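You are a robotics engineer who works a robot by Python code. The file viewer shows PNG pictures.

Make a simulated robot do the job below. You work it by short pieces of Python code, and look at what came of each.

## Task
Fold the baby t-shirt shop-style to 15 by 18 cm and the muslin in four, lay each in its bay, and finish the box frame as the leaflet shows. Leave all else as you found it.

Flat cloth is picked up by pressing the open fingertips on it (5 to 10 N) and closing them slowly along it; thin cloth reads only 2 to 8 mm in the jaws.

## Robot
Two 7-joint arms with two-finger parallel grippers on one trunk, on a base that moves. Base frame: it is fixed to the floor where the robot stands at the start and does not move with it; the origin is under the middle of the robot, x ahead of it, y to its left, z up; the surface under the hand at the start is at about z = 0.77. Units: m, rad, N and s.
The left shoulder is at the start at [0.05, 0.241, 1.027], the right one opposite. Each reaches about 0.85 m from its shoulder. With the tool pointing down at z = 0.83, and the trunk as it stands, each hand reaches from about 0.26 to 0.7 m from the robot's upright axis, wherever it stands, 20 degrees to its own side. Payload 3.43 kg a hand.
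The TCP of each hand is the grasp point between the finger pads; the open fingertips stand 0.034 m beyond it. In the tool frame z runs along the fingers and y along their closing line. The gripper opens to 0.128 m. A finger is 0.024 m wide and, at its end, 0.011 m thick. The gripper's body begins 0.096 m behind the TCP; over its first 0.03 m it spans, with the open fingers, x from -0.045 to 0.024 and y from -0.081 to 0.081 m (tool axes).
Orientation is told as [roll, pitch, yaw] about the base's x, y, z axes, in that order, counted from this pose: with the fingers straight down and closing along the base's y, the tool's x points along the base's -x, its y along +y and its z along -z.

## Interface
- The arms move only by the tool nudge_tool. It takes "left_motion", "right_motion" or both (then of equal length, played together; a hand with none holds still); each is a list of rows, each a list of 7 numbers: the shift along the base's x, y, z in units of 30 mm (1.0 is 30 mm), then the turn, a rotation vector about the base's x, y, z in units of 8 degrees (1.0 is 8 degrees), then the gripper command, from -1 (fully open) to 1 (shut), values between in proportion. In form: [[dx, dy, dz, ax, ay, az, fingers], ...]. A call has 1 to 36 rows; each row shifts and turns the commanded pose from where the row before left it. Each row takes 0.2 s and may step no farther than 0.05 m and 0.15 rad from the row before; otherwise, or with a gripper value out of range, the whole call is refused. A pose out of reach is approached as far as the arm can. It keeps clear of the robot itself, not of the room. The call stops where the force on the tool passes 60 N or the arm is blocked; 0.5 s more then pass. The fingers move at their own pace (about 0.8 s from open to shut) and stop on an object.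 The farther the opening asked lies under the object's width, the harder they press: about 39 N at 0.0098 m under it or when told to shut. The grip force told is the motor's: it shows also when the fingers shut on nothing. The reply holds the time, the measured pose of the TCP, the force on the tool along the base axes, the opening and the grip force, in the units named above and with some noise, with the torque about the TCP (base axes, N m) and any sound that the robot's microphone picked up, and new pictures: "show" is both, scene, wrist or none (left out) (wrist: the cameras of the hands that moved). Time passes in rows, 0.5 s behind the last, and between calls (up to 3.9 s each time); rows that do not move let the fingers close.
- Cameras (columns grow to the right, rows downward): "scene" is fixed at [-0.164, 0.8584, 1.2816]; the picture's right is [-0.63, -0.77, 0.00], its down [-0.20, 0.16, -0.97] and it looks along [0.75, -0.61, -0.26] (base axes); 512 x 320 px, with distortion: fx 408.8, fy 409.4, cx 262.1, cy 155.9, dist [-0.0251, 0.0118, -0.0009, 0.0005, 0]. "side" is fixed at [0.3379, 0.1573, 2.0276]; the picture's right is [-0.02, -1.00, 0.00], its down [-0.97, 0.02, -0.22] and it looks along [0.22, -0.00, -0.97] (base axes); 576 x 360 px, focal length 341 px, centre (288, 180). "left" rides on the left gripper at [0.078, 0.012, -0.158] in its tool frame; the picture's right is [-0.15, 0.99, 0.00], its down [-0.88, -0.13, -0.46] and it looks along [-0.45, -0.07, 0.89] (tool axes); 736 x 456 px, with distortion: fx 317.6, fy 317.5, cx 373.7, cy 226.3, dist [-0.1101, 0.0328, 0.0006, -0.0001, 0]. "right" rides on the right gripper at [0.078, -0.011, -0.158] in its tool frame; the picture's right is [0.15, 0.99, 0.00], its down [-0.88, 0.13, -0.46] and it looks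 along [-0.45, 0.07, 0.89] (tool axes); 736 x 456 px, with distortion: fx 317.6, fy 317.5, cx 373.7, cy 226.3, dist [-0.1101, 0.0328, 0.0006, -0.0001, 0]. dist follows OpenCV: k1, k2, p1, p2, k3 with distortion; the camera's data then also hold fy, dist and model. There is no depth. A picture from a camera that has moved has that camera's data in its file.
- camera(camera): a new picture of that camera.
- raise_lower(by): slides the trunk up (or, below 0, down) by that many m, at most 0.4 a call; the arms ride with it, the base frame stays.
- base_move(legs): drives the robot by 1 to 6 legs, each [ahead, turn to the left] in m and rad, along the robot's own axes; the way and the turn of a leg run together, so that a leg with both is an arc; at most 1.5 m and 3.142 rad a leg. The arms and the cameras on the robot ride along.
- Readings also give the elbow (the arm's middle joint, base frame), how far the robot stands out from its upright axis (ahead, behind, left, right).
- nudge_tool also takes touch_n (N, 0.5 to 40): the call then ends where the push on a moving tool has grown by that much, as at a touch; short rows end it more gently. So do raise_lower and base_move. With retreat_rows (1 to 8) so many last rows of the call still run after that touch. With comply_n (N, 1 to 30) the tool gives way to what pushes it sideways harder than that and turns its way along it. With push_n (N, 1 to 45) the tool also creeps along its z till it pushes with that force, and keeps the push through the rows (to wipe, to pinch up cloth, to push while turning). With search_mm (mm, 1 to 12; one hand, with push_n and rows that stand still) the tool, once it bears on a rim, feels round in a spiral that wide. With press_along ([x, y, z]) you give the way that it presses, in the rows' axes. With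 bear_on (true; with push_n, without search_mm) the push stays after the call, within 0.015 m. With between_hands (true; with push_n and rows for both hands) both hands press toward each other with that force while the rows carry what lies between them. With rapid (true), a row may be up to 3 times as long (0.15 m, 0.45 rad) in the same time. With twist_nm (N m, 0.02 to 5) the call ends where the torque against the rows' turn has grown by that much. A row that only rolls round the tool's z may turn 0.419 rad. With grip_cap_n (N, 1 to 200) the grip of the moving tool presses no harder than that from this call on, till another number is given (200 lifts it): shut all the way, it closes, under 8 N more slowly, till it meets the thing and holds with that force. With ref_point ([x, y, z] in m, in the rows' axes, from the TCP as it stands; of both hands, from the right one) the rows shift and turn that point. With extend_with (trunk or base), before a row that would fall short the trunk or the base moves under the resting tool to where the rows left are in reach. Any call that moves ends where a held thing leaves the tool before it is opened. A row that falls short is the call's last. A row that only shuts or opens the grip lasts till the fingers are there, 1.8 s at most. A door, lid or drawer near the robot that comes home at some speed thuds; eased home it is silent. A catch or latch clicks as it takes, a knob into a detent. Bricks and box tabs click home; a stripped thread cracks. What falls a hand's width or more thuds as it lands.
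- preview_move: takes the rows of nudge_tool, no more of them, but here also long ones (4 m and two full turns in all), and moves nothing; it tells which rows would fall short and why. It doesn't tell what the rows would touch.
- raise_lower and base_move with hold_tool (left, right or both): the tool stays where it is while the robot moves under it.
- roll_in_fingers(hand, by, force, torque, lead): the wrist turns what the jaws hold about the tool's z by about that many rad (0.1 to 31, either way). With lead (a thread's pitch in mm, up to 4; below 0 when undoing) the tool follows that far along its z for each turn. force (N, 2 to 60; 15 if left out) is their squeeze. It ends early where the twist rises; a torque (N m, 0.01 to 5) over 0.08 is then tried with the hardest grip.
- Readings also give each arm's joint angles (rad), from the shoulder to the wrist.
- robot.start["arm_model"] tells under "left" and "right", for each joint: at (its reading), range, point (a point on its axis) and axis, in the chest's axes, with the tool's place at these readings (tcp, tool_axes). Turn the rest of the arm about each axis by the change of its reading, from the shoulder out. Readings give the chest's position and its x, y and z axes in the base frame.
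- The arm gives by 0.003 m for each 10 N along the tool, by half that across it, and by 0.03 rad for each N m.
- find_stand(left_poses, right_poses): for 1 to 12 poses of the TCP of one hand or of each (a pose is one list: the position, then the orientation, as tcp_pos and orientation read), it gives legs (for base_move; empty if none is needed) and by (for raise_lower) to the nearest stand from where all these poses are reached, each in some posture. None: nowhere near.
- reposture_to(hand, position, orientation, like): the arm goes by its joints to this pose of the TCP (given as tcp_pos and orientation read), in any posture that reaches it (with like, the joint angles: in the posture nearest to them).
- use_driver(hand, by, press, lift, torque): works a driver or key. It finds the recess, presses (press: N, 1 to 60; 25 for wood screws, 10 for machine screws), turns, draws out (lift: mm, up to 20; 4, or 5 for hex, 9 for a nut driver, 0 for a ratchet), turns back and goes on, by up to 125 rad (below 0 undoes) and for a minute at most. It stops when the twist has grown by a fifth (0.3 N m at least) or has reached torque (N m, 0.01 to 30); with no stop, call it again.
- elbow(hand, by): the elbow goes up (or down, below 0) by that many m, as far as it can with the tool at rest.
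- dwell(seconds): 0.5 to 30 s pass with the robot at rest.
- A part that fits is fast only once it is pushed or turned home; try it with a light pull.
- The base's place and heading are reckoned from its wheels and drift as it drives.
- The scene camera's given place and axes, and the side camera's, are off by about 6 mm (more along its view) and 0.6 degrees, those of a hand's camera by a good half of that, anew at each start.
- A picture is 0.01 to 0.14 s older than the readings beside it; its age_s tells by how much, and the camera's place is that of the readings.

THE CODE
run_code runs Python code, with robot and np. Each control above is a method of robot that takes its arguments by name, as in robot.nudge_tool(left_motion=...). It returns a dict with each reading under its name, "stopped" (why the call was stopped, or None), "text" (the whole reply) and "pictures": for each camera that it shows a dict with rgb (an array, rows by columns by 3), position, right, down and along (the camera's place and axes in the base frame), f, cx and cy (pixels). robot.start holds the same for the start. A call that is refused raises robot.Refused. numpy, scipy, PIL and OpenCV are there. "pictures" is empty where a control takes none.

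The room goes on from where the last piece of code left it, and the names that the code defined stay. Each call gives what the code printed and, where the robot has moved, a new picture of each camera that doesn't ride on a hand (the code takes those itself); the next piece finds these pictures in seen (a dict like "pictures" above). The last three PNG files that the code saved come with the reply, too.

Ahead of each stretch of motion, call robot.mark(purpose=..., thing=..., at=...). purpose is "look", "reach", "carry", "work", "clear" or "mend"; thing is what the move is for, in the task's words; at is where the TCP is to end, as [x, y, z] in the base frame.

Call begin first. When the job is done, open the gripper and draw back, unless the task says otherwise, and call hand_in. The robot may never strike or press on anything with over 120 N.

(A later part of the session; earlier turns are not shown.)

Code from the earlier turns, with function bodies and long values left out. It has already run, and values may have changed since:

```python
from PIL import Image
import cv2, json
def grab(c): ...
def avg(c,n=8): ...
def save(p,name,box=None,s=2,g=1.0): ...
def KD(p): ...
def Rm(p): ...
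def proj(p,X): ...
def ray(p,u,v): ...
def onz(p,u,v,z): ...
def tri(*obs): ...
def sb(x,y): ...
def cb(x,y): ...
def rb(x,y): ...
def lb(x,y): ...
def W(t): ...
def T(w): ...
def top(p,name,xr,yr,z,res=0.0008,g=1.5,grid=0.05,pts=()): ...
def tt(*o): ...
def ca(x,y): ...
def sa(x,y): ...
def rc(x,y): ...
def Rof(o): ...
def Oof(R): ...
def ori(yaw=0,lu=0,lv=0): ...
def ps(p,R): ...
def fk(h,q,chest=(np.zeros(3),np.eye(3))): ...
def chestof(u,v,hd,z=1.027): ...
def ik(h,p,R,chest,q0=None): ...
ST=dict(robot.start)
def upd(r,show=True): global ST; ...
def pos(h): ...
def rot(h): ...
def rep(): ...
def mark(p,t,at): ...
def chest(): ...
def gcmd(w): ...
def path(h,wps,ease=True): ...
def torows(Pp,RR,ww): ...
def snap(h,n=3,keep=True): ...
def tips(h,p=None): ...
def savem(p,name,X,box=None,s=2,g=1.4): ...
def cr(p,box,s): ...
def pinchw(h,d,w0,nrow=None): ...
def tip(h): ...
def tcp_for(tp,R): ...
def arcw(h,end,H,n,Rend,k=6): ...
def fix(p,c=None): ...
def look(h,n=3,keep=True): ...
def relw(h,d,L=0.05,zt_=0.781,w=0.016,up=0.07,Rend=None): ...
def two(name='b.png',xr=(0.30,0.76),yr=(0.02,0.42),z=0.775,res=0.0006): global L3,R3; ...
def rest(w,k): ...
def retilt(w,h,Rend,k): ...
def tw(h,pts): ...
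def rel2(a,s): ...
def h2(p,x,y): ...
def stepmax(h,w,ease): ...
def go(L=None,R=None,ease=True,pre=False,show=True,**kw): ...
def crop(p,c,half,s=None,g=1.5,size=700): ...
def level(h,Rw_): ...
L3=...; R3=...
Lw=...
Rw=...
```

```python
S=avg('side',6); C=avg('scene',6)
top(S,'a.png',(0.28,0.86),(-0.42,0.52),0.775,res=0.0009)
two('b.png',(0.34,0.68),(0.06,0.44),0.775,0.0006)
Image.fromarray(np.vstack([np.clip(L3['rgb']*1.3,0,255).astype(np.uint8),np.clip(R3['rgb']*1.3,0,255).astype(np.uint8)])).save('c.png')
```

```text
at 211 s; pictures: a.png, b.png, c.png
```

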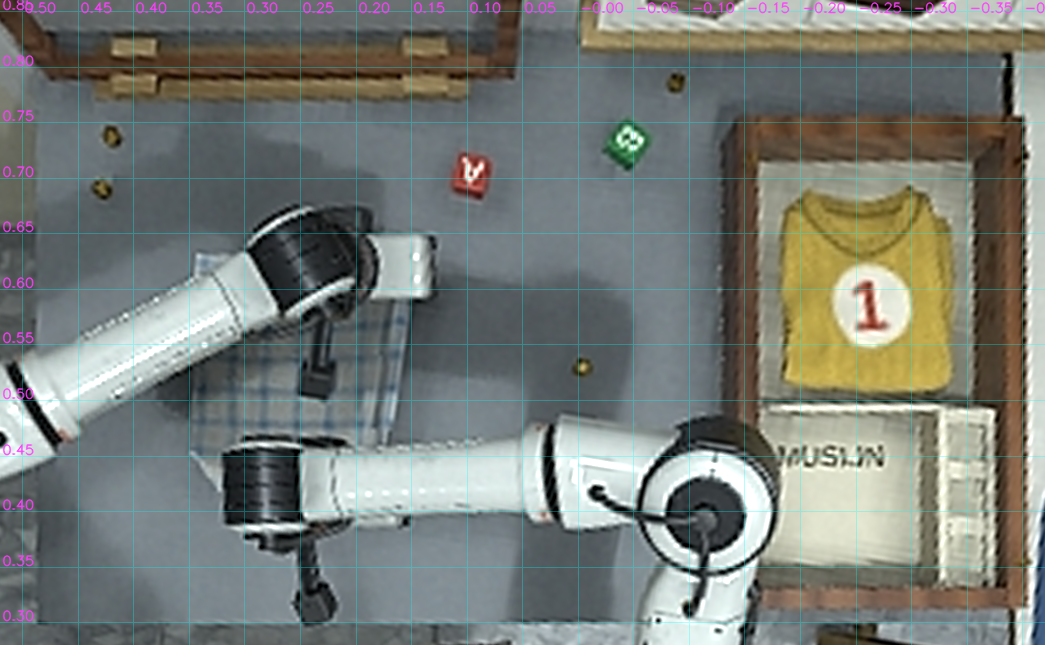

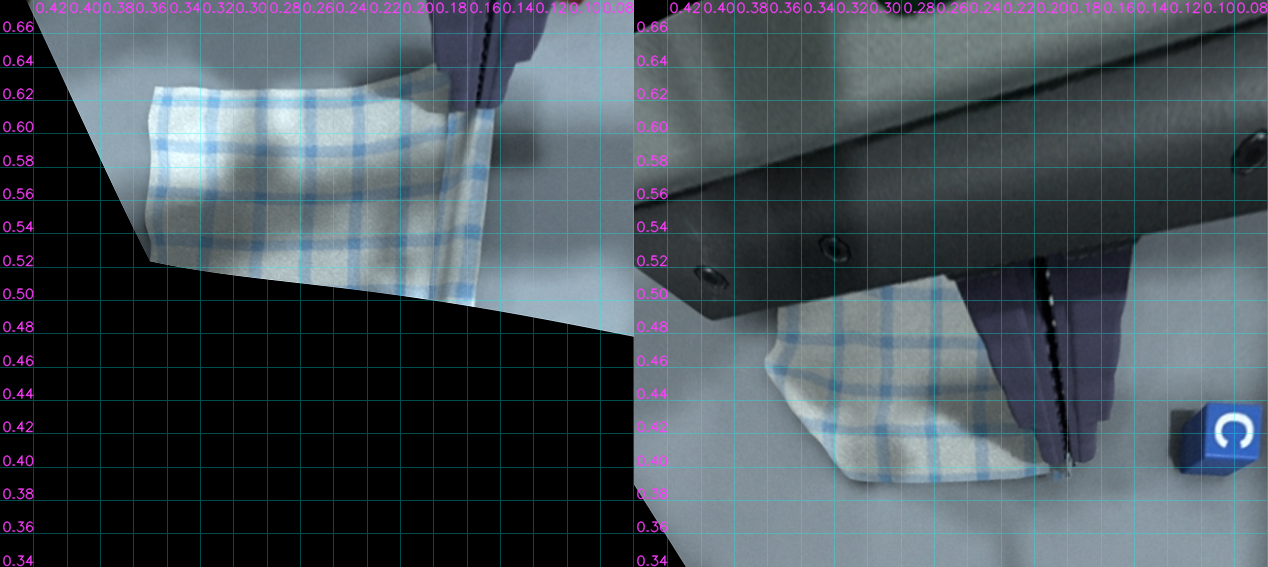

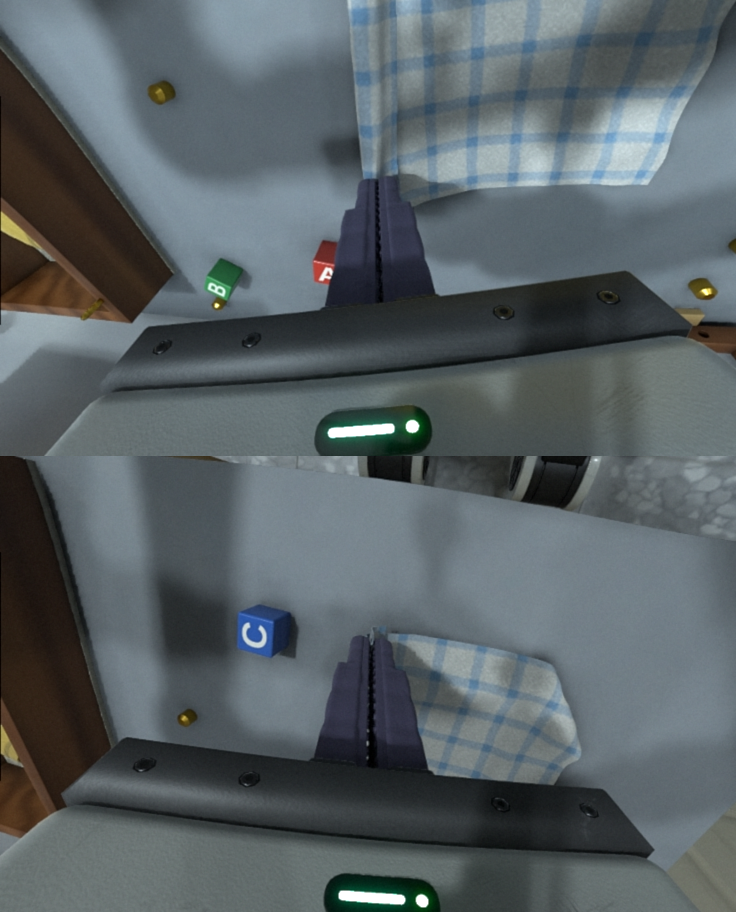

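```python
top(S,'a.png',(0.20,0.90),(0.25,0.85),0.77,res=0.001)
save(C,'b.png',None,2,1.2)
def LRw(rows):
    Lw=[(k,(0.605,v,z),ori(0,10,lvL),None) for k,v,z,dv,dz,lvL,lvR in rows]
    Rw=[(k,(0.401,v+dv,z+dz),ori(0,0,lvR),None) for k,v,z,dv,dz,lvL,lvR in rows]
    return tw('left',Lw),tw('right',Rw)
rows=[(5,0.25,0.94,0.012,-0.014,-8,0),(9,0.37,1.01,0,-0.02,-3,12),(14,0.52,1.01,0,-0.02,0,25),(19,0.55,0.90,0,-0.02,0,28)]
Lw,Rw=LRw(rows)
go(Lw,Rw,pre=True)
print(T(ST['left_elbow']) if 'left_elbow' in ST else ST.keys())
```

```text
preview (19 rows): right hand would fall short: row 13, 14, 15 (row 13: the arm would meet the robot's body; short by 0.015 m and 0.017 rad; no clear posture reaches the last pose from here; it does with the tool turned by [0.524, 0.07, 0.0] rad about the base axes; with extend_with the robot looks for a place from which the rows are in reach)
[0.39426995 0.47202882 1.101     ]
at 211 s; pictures: scene, side, a.png, b.png
```

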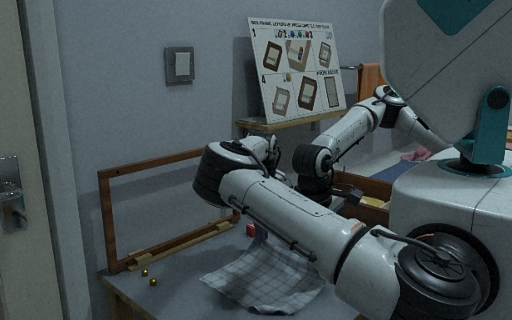

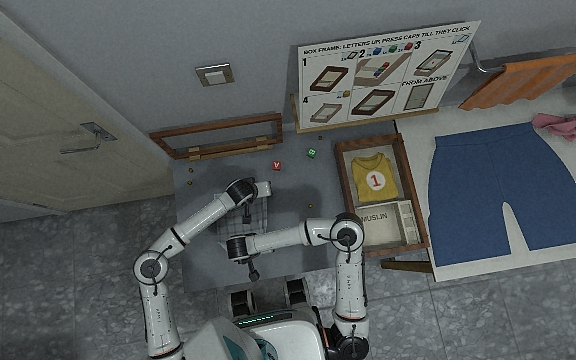

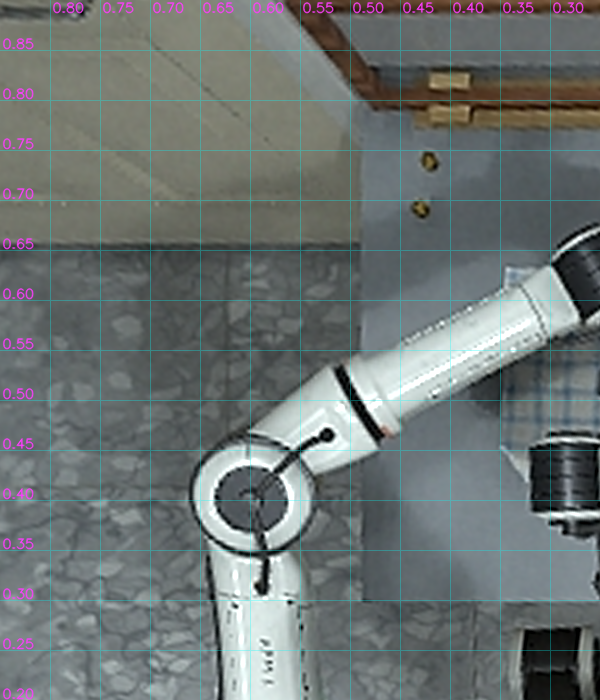

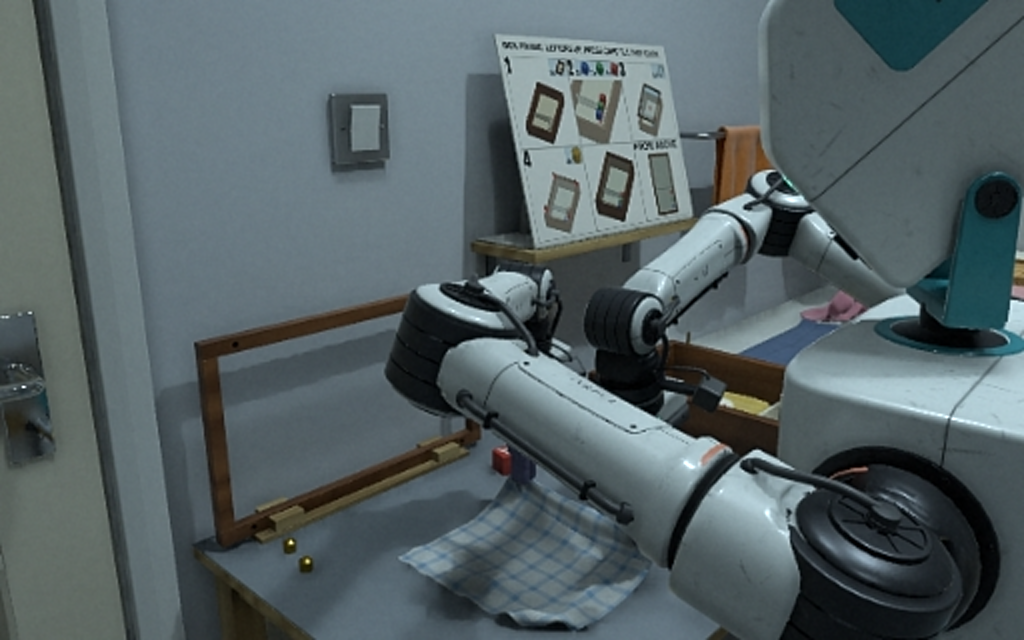

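```python
def mk(rows):
    Lw=[(k,pl,ori(*ol),None) for k,pl,ol,pr,orr in rows]
    Rw=[(k,pr,ori(*orr),None) for k,pl,ol,pr,orr in rows]
    return tw('left',Lw),tw('right',Rw)
for lvL,lvR,du,yawR in [(-20,30,0.0,0),(-20,40,0.02,0),(-25,45,0.02,0),(-25,35,0.025,-15),(-10,45,0.025,0)]:
    rows=[(5,(0.605,0.25,0.94),(0,10,-14),(0.401,0.262,0.926),(0,0,4)),
      (9,(0.605+du/2,0.38,1.00),(0,10,lvL*0.8),(0.401+du/2,0.37,0.98),(yawR/2,0,lvR*0.55)),
      (14,(0.605+du,0.53,1.00),(0,10,lvL),(0.401+du,0.51,0.98),(yawR,0,lvR*0.95)),
      (19,(0.605+du,0.555,0.90),(0,10,lvL),(0.401+du,0.54,0.88),(yawR,0,lvR))]
    Lw,Rw=mk(rows); print(lvL,lvR,du,yawR); go(Lw,Rw,pre=True)
```

```text
-20 30 0.0 0
preview (19 rows): every row is in reach
-20 40 0.02 0
preview (19 rows): every row is in reach
-25 45 0.02 0
preview (19 rows): every row is in reach
-25 35 0.025 -15
preview (19 rows): every row is in reach
-10 45 0.025 0
preview (19 rows): every row is in reach
at 211 s; pictures: scene, side
```

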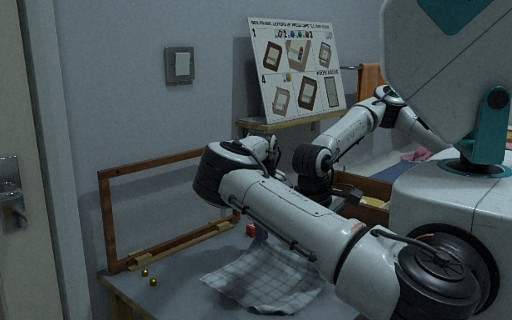

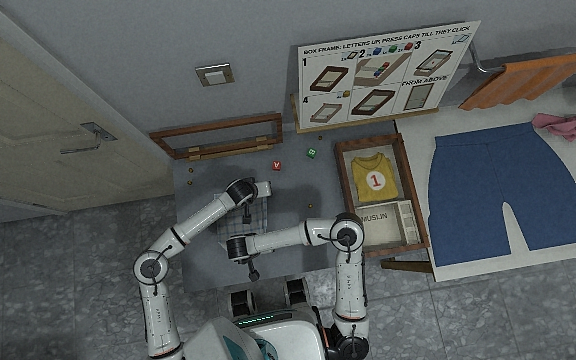

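```python
lvL,lvR=-20,30
rows=[(6,(0.605,0.25,0.94),(0,10,-14),(0.401,0.262,0.926),(0,0,4)),
      (11,(0.605,0.38,1.00),(0,10,lvL*0.8),(0.401,0.37,0.98),(0,0,lvR*0.55)),
      (17,(0.605,0.53,1.00),(0,10,lvL),(0.401,0.515,0.98),(0,0,lvR*0.95)),
      (23,(0.605,0.55,0.90),(0,10,lvL),(0.401,0.535,0.88),(0,0,lvR))]
Lw,Rw=mk(rows)
t=go(Lw,Rw,pre=True)
if 'every row' in t:
    mark('mend','muslin',Lw[-1][1]); go(Lw,Rw)
    C=avg('scene',3); save(C,'a.png',(60,120,380,320),3,1.4)
    L3=look('left');R3=look('right')
    Image.fromarray(np.vstack([np.clip(L3['rgb']*1.3,0,255).astype(np.uint8),np.clip(R3['rgb']*1.3,0,255).astype(np.uint8)])).save('c.png')
```

```text
preview (23 rows): every row is in reach
t 216.2 stopped: None chest [0.052 0.224 1.027] hd 2.0
  left [0.5989 0.5613 0.9309] z [ 0.17 -0.34 -0.93] y [ 0.03  0.94 -0.34] F [-1.9 -1.7 -1.7] M [ 0.24 -0.52  0.29] w 0.0007 g 39.2 q [ 1.91  0.94 -1.71  1.29 -1.14  1.48 -2.82]
  right [0.401  0.5179 0.9097] z [ 0.    0.5  -0.87] y [-0.    0.87  0.5 ] F [ 1.1 -1.4  2.4] M [-0.07  0.12  0.08] w 0.0018 g 39.2 q [ 1.9  -0.28 -1.63  1.28 -1.23  1.   -1.57]
  | left joints allow a turn about the tool's z of: [0.175, -5.934] | right joints allow a turn about the tool's z of: [0.698, -1.396]
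at 217 s; pictures: scene, side, a.png, c.png
```

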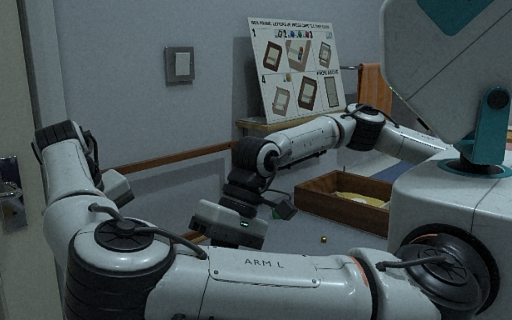

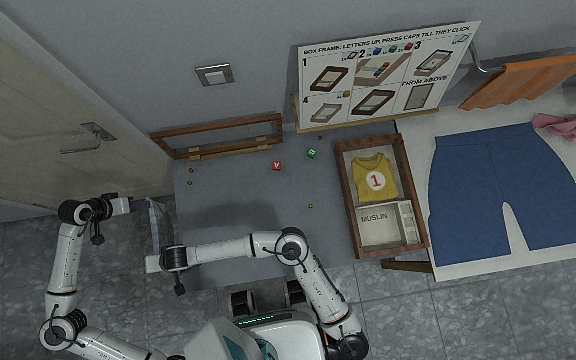

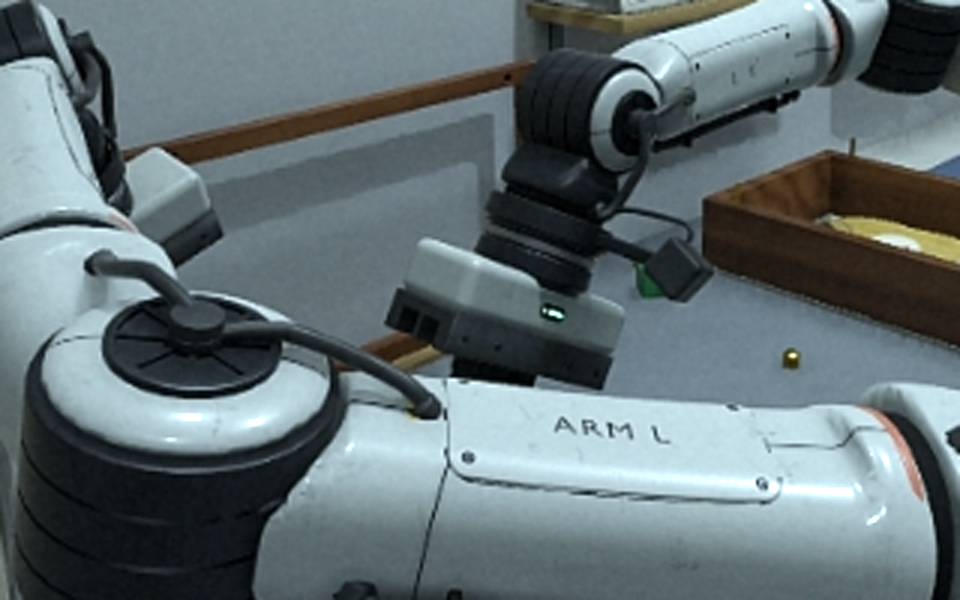

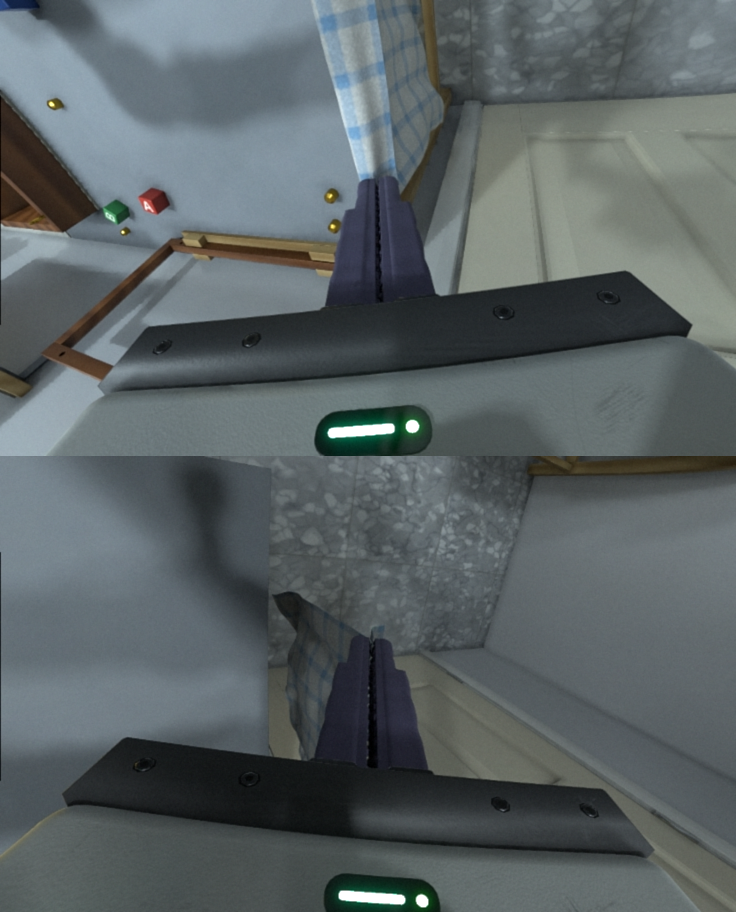

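```python
rows=[(6,(0.605,0.47,0.865),(0,10,-20),(0.401,0.47,0.85),(0,0,22)),
      (13,(0.605,0.35,0.83),(0,10,-18),(0.401,0.365,0.823),(0,0,8)),
      (24,(0.605,0.17,0.812),(0,10,-12),(0.401,0.19,0.810),(0,0,-10))]
Lw,Rw=mk(rows)
t=go(Lw,Rw,pre=True)
if 'every row' in t:
    mark('mend','muslin',Lw[-1][1]); go(Lw,Rw)
    C=avg('scene',3); save(C,'a.png',(130,200,380,320),4,1.4)
    two('b.png',(0.34,0.68),(0.10,0.48),0.775,0.0006)
    S=avg('side',4); top(S,'c.png',(0.30,0.76),(0.05,0.52),0.775,res=0.0006,grid=0.02)
```

```text
preview (24 rows): every row is in reach
t 222.1 stopped: None chest [0.052 0.224 1.027] hd 2.0
  left [0.5996 0.1772 0.8457] z [ 0.17 -0.22 -0.96] y [ 0.03  0.98 -0.22] F [-3.1  1.3  0.8] M [-0.22 -0.4   0.14] w 0.0007 g 38.8 q [ 1.8   0.07 -1.77  1.2  -1.33  1.21 -2.08]
  right [0.4006 0.196  0.8433] z [ 0.   -0.17 -0.98] y [ 0.    0.98 -0.17] F [-0.1 -2.1  2.3] M [ 0.32 -0.01  0.06] w 0.0018 g 38.9 q [ 2.07  0.2  -1.9   1.9  -1.16  1.41 -1.56]
  | left joints allow a turn about the tool's z of: [0.873, -5.411] | right joints allow a turn about the tool's z of: [4.363, -1.571]
at 222 s; pictures: scene, side, a.png, b.png, c.png
```

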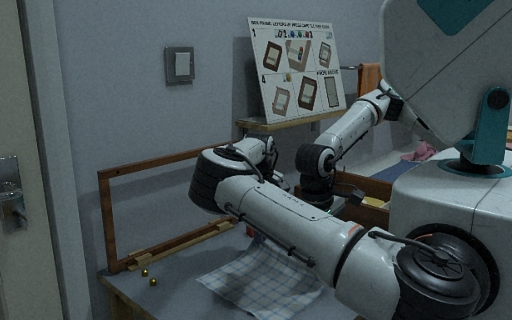

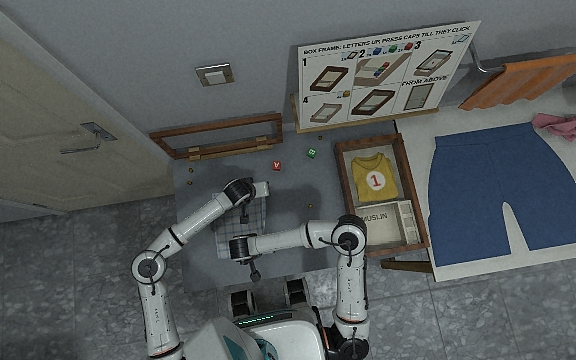

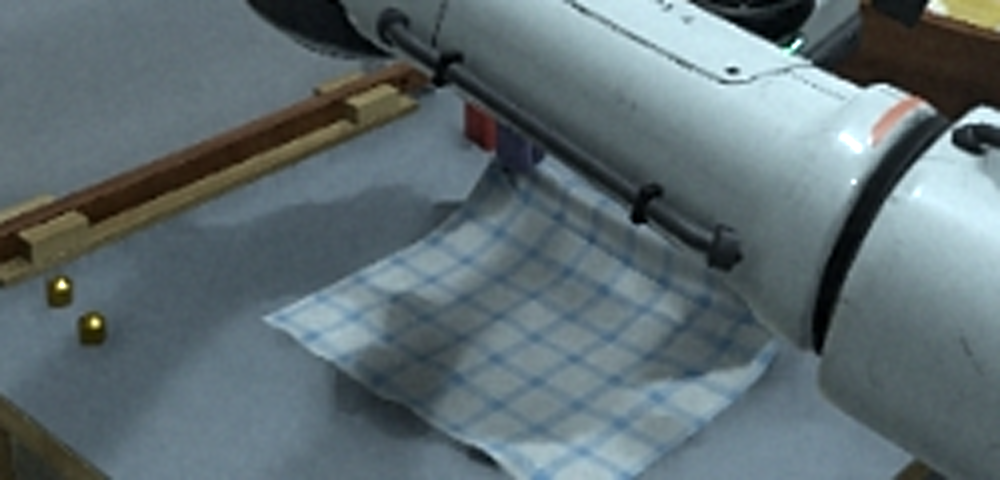

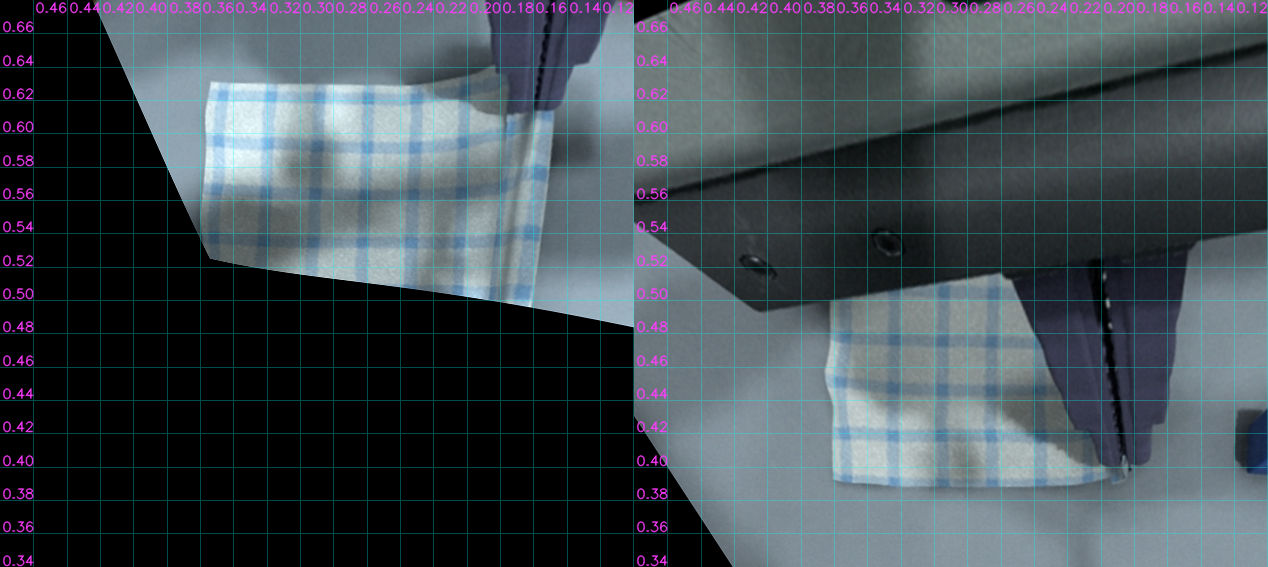

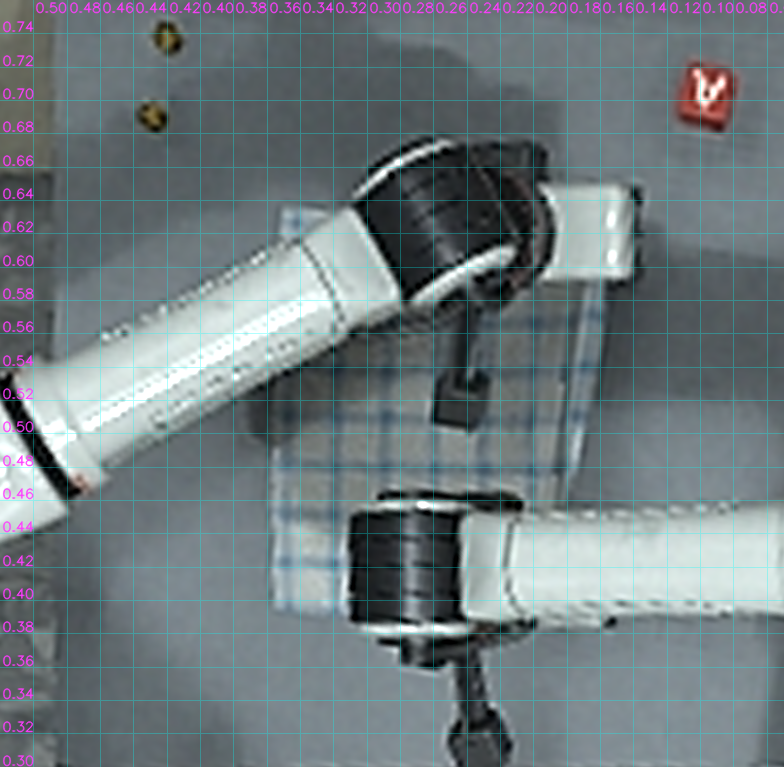

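```python
rows=[(5,(0.606,0.225,0.838),(0,10,6),(0.401,0.235,0.832),(0,0,10)),
      (9,(0.607,0.28,0.834),(0,10,24),(0.402,0.28,0.829),(0,0,29)),
      (14,(0.608,0.328,0.809),(0,10,38),(0.402,0.316,0.815),(0,0,43))]
Lw,Rw=mk(rows)
t=go(Lw,Rw,pre=True)
def both(name='c.png',box=(150,60,600,330),s=2):
    a=[np.clip(cv2.resize(p['rgb'][box[1]:box[3],box[0]:box[2]].astype(np.float32),None,fx=s,fy=s,interpolation=cv2.INTER_CUBIC)*1.4,0,255).astype(np.uint8) for p in (L3,R3)]
    Image.fromarray(np.vstack(a)).save(name)
if 'every row' in t:
    mark('work','muslin',Lw[-1][1]); go(Lw,Rw)
    C=avg('scene',3); save(C,'a.png',(130,200,380,320),4,1.4)
    two('b.png',(0.34,0.68),(0.10,0.48),0.775,0.0006); both()
```

```text
preview (14 rows): every row is in reach
t 225.5 stopped: None chest [0.052 0.224 1.027] hd 2.0
  left [0.6021 0.3072 0.8345] z [ 0.16  0.62 -0.77] y [-0.06  0.79  0.62] F [-1.6 -1.6  0.6] M [ 0.11 -0.23  0.21] w 0.0007 g 38.4 q [ 1.84 -0.24 -2.14  0.93 -1.46  1.73 -2.14]
  right [0.4017 0.2925 0.8404] z [-0.    0.68 -0.73] y [-0.    0.73  0.68] F [-0.1 -1.2  3.4] M [-0.28 -0.14  0.06] w 0.0018 g 38.4 q [ 1.76  0.59 -1.82  2.15 -1.51  0.62 -1.58]
  | left joints allow a turn about the tool's z of: [0.873, -4.189] | right joints allow a turn about the tool's z of: [6.283, -1.396]
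at 225 s; pictures: scene, side, a.png, b.png, c.png
```

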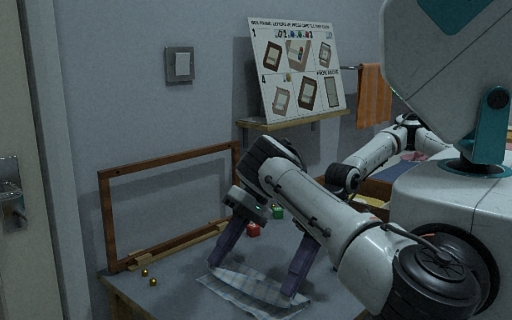

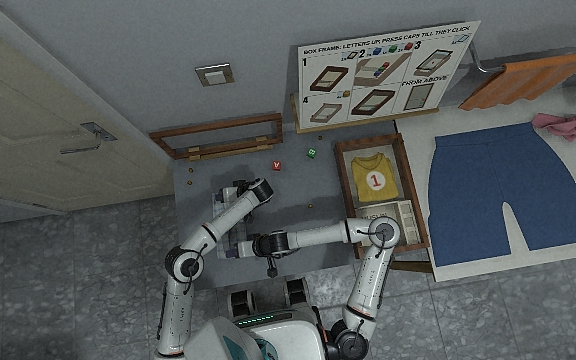

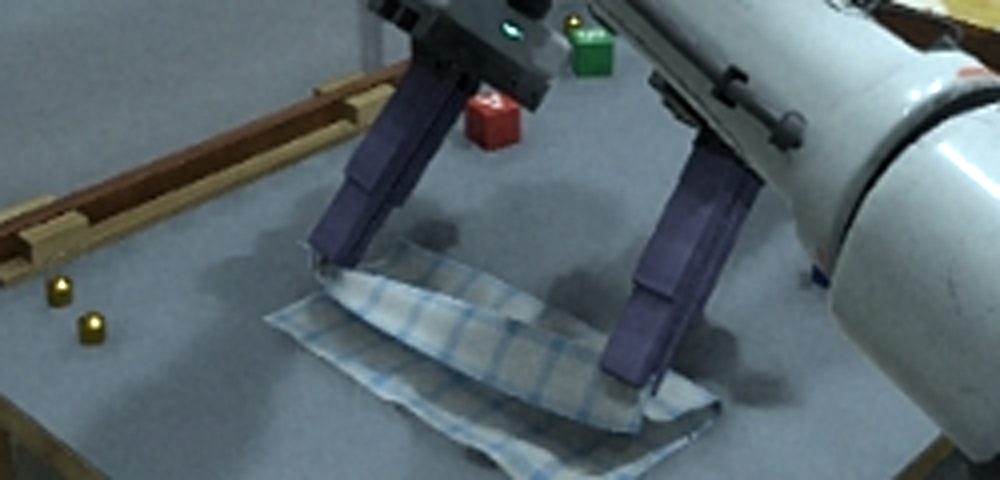

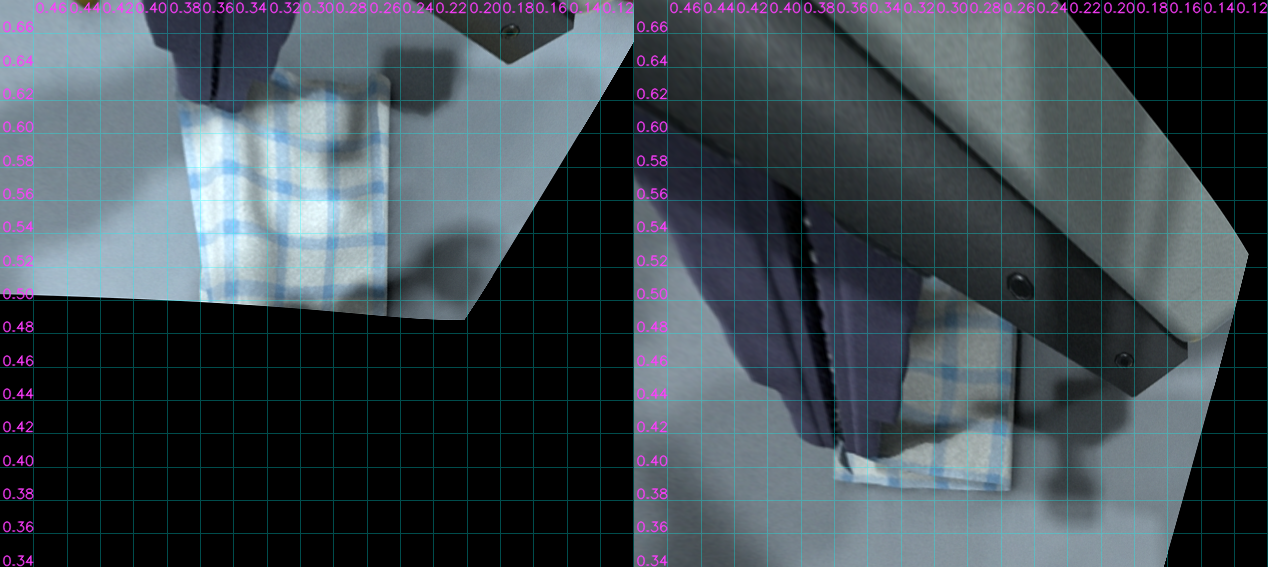

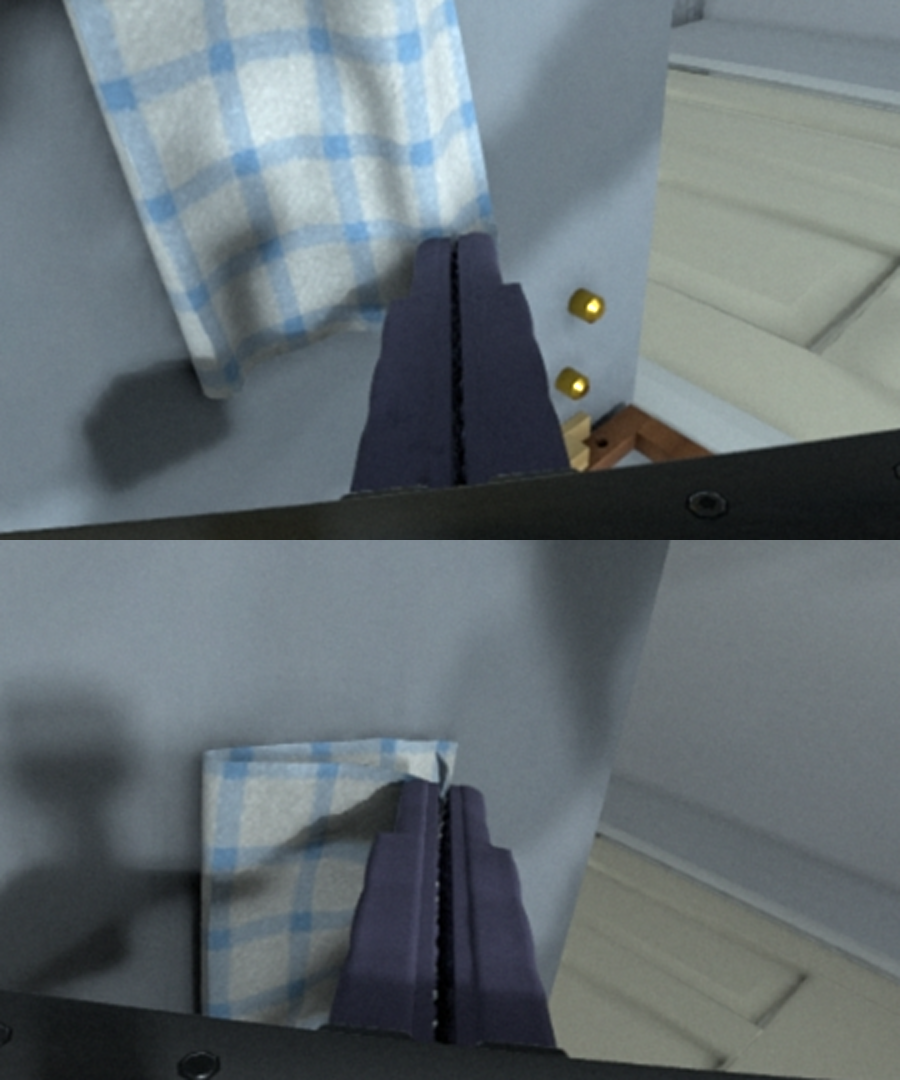

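```python
rows=[(3,(0.608,0.331,0.796),(0,10,40),(0.402,0.320,0.799),(0,0,45)),
      (7,(0.608,0.322,0.785),(0,10,40),(0.402,0.307,0.784),(0,0,45))]
Lw,Rw=mk(rows)
mark('work','muslin',Lw[-1][1]); go(Lw,Rw)
C=avg('scene',4); save(C,'a.png',(180,240,330,320),7,1.5)
two('b.png',(0.34,0.68),(0.18,0.42),0.775,0.0005); both()
```

```text
t 227.4 stopped: None chest [0.052 0.224 1.027] hd 2.0
  left [0.603  0.3006 0.8111] z [ 0.16  0.63 -0.76] y [-0.06  0.77  0.63] F [-2.   0.2  0.6] M [-0.07  0.04 -0.05] w 0.0007 g 39.1 q [ 1.78 -0.28 -2.17  0.87 -1.49  1.72 -2.14]
  right [0.4026 0.2831 0.8079] z [-0.    0.71 -0.71] y [0.   0.71 0.71] F [-0.2  0.5  2.2] M [-0.23 -0.19 -0.1 ] w 0.0018 g 39.2 q [ 1.67  0.64 -1.87  2.15 -1.6   0.54 -1.61]
  | left joints allow a turn about the tool's z of: [0.873, -3.84] | right joints allow a turn about the tool's z of: [4.538, -1.396]
at 227 s; pictures: scene, side, a.png, b.png, c.png
```

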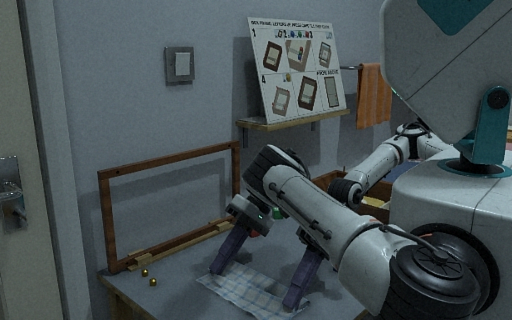

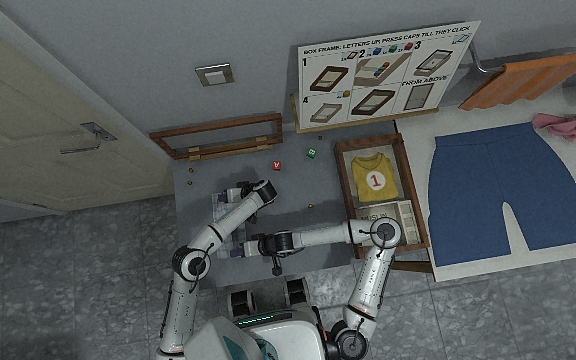

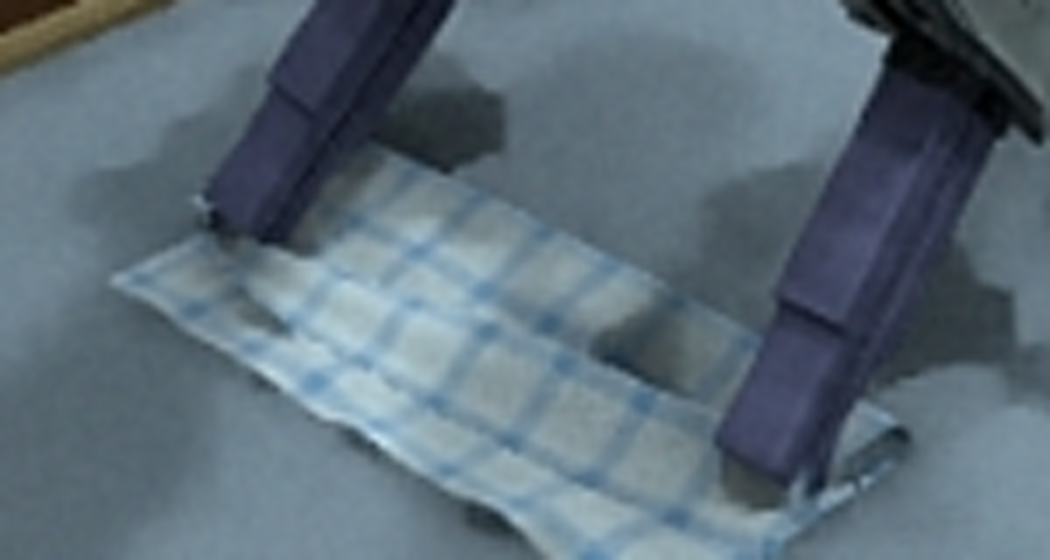

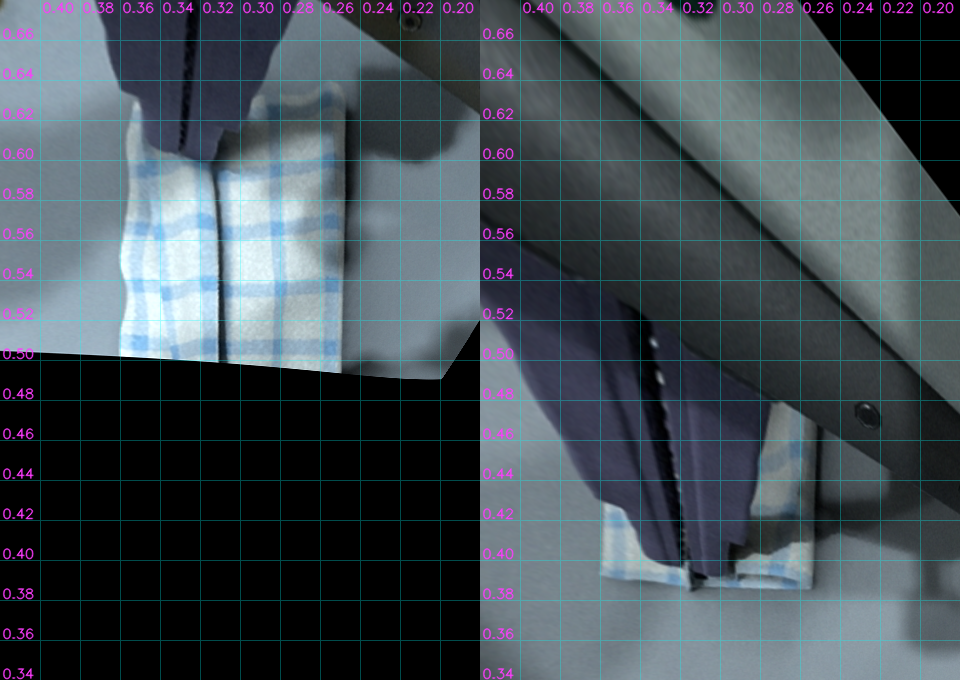

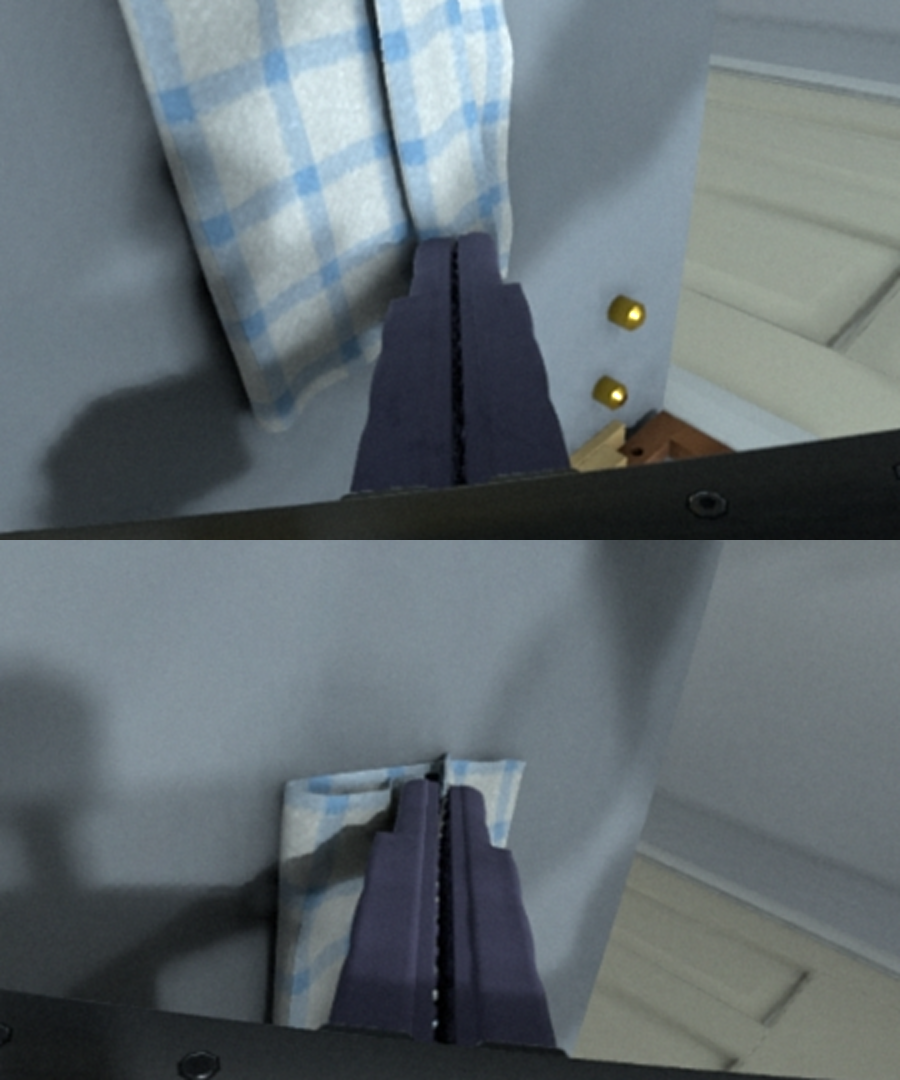

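```python
rows=[(3,(0.607,0.298,0.818),(0,10,38),(0.402,0.288,0.814),(0,0,43)),
      (6,(0.606,0.25,0.842),(0,10,32),(0.402,0.25,0.832),(0,0,36)),
      (9,(0.606,0.212,0.838),(0,10,28),(0.402,0.216,0.828),(0,0,32)),
      (12,(0.606,0.258,0.841),(0,10,34),(0.402,0.258,0.831),(0,0,39)),
      (15,(0.607,0.299,0.819),(0,10,41),(0.402,0.291,0.815),(0,0,46)),
      (18,(0.607,0.316,0.798),(0,10,43),(0.402,0.305,0.800),(0,0,48)),
      (21,(0.607,0.317,0.786),(0,10,43),(0.402,0.305,0.786),(0,0,48))]
Lw,Rw=mk(rows)
t=go(Lw,Rw,pre=True)
if 'every row' in t:
    mark('mend','muslin',Lw[-1][1]); go(Lw,Rw)
    C=avg('scene',4); save(C,'a.png',(180,240,330,320),7,1.5)
    two('b.png',(0.34,0.68),(0.18,0.42),0.775,0.0005); both()
```

```text
preview (21 rows): left hand would fall short: row 5, 6, 7, 8, 9 (row 5: the arm would meet the robot's body; short by 0.02 m and 0.035 rad; another posture of the arm reaches the last pose; with extend_with the robot looks for a place from which the rows are in reach)
at 227 s; pictures: scene, side
```

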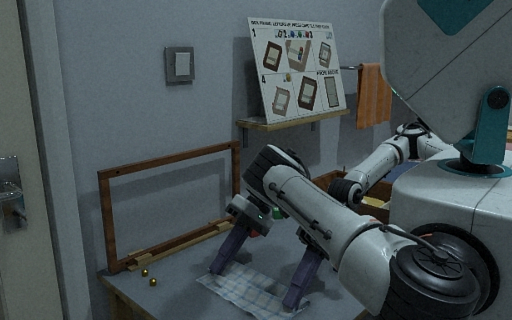

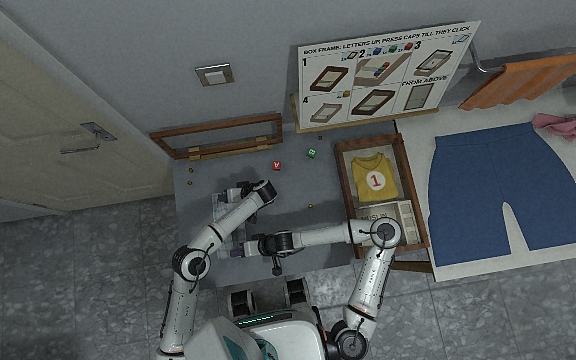

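```python
rows=[(3,(0.607,0.298,0.818),(0,10,29),(0.402,0.288,0.814),(0,0,36)),
      (6,(0.606,0.25,0.843),(0,10,14),(0.402,0.25,0.833),(0,0,23)),
      (9,(0.606,0.212,0.840),(0,10,4),(0.402,0.216,0.830),(0,0,14)),
      (12,(0.606,0.258,0.842),(0,10,16),(0.402,0.258,0.832),(0,0,27)),
      (15,(0.607,0.299,0.819),(0,10,30),(0.402,0.291,0.815),(0,0,40)),
      (18,(0.607,0.316,0.798),(0,10,39),(0.402,0.305,0.800),(0,0,47)),
      (21,(0.607,0.317,0.785),(0,10,39),(0.402,0.305,0.786),(0,0,47))]
Lw,Rw=mk(rows)
t=go(Lw,Rw,pre=True)
if 'every row' in t:
    mark('mend','muslin',Lw[-1][1]); go(Lw,Rw)
    C=avg('scene',4); save(C,'a.png',(180,240,330,320),7,1.5)
    two('b.png',(0.34,0.68),(0.18,0.42),0.775,0.0005); both()
```

```text
preview (21 rows): every row is in reach
t 231.9 stopped: None chest [0.052 0.224 1.027] hd 2.0
  left [0.6012 0.2959 0.8112] z [ 0.16  0.63 -0.76] y [-0.05  0.77  0.63] F [-1.   0.1  1.1] M [-0.15 -0.01  0.03] w 0.0007 g 39.1 q [ 1.78 -0.29 -2.15  0.87 -1.5   1.73 -2.14]
  right [0.4018 0.2804 0.8087] z [-0.    0.73 -0.68] y [0.   0.68 0.73] F [-0.3  0.   2.1] M [-0.33 -0.09  0.05] w 0.0018 g 38.7 q [ 1.66  0.67 -1.88  2.16 -1.59  0.5  -1.65]
  | left joints allow a turn about the tool's z of: [0.873, -2.793] | right joints allow a turn about the tool's z of: [4.538, -1.222]
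at 232 s; pictures: scene, side, a.png, b.png, c.png
```

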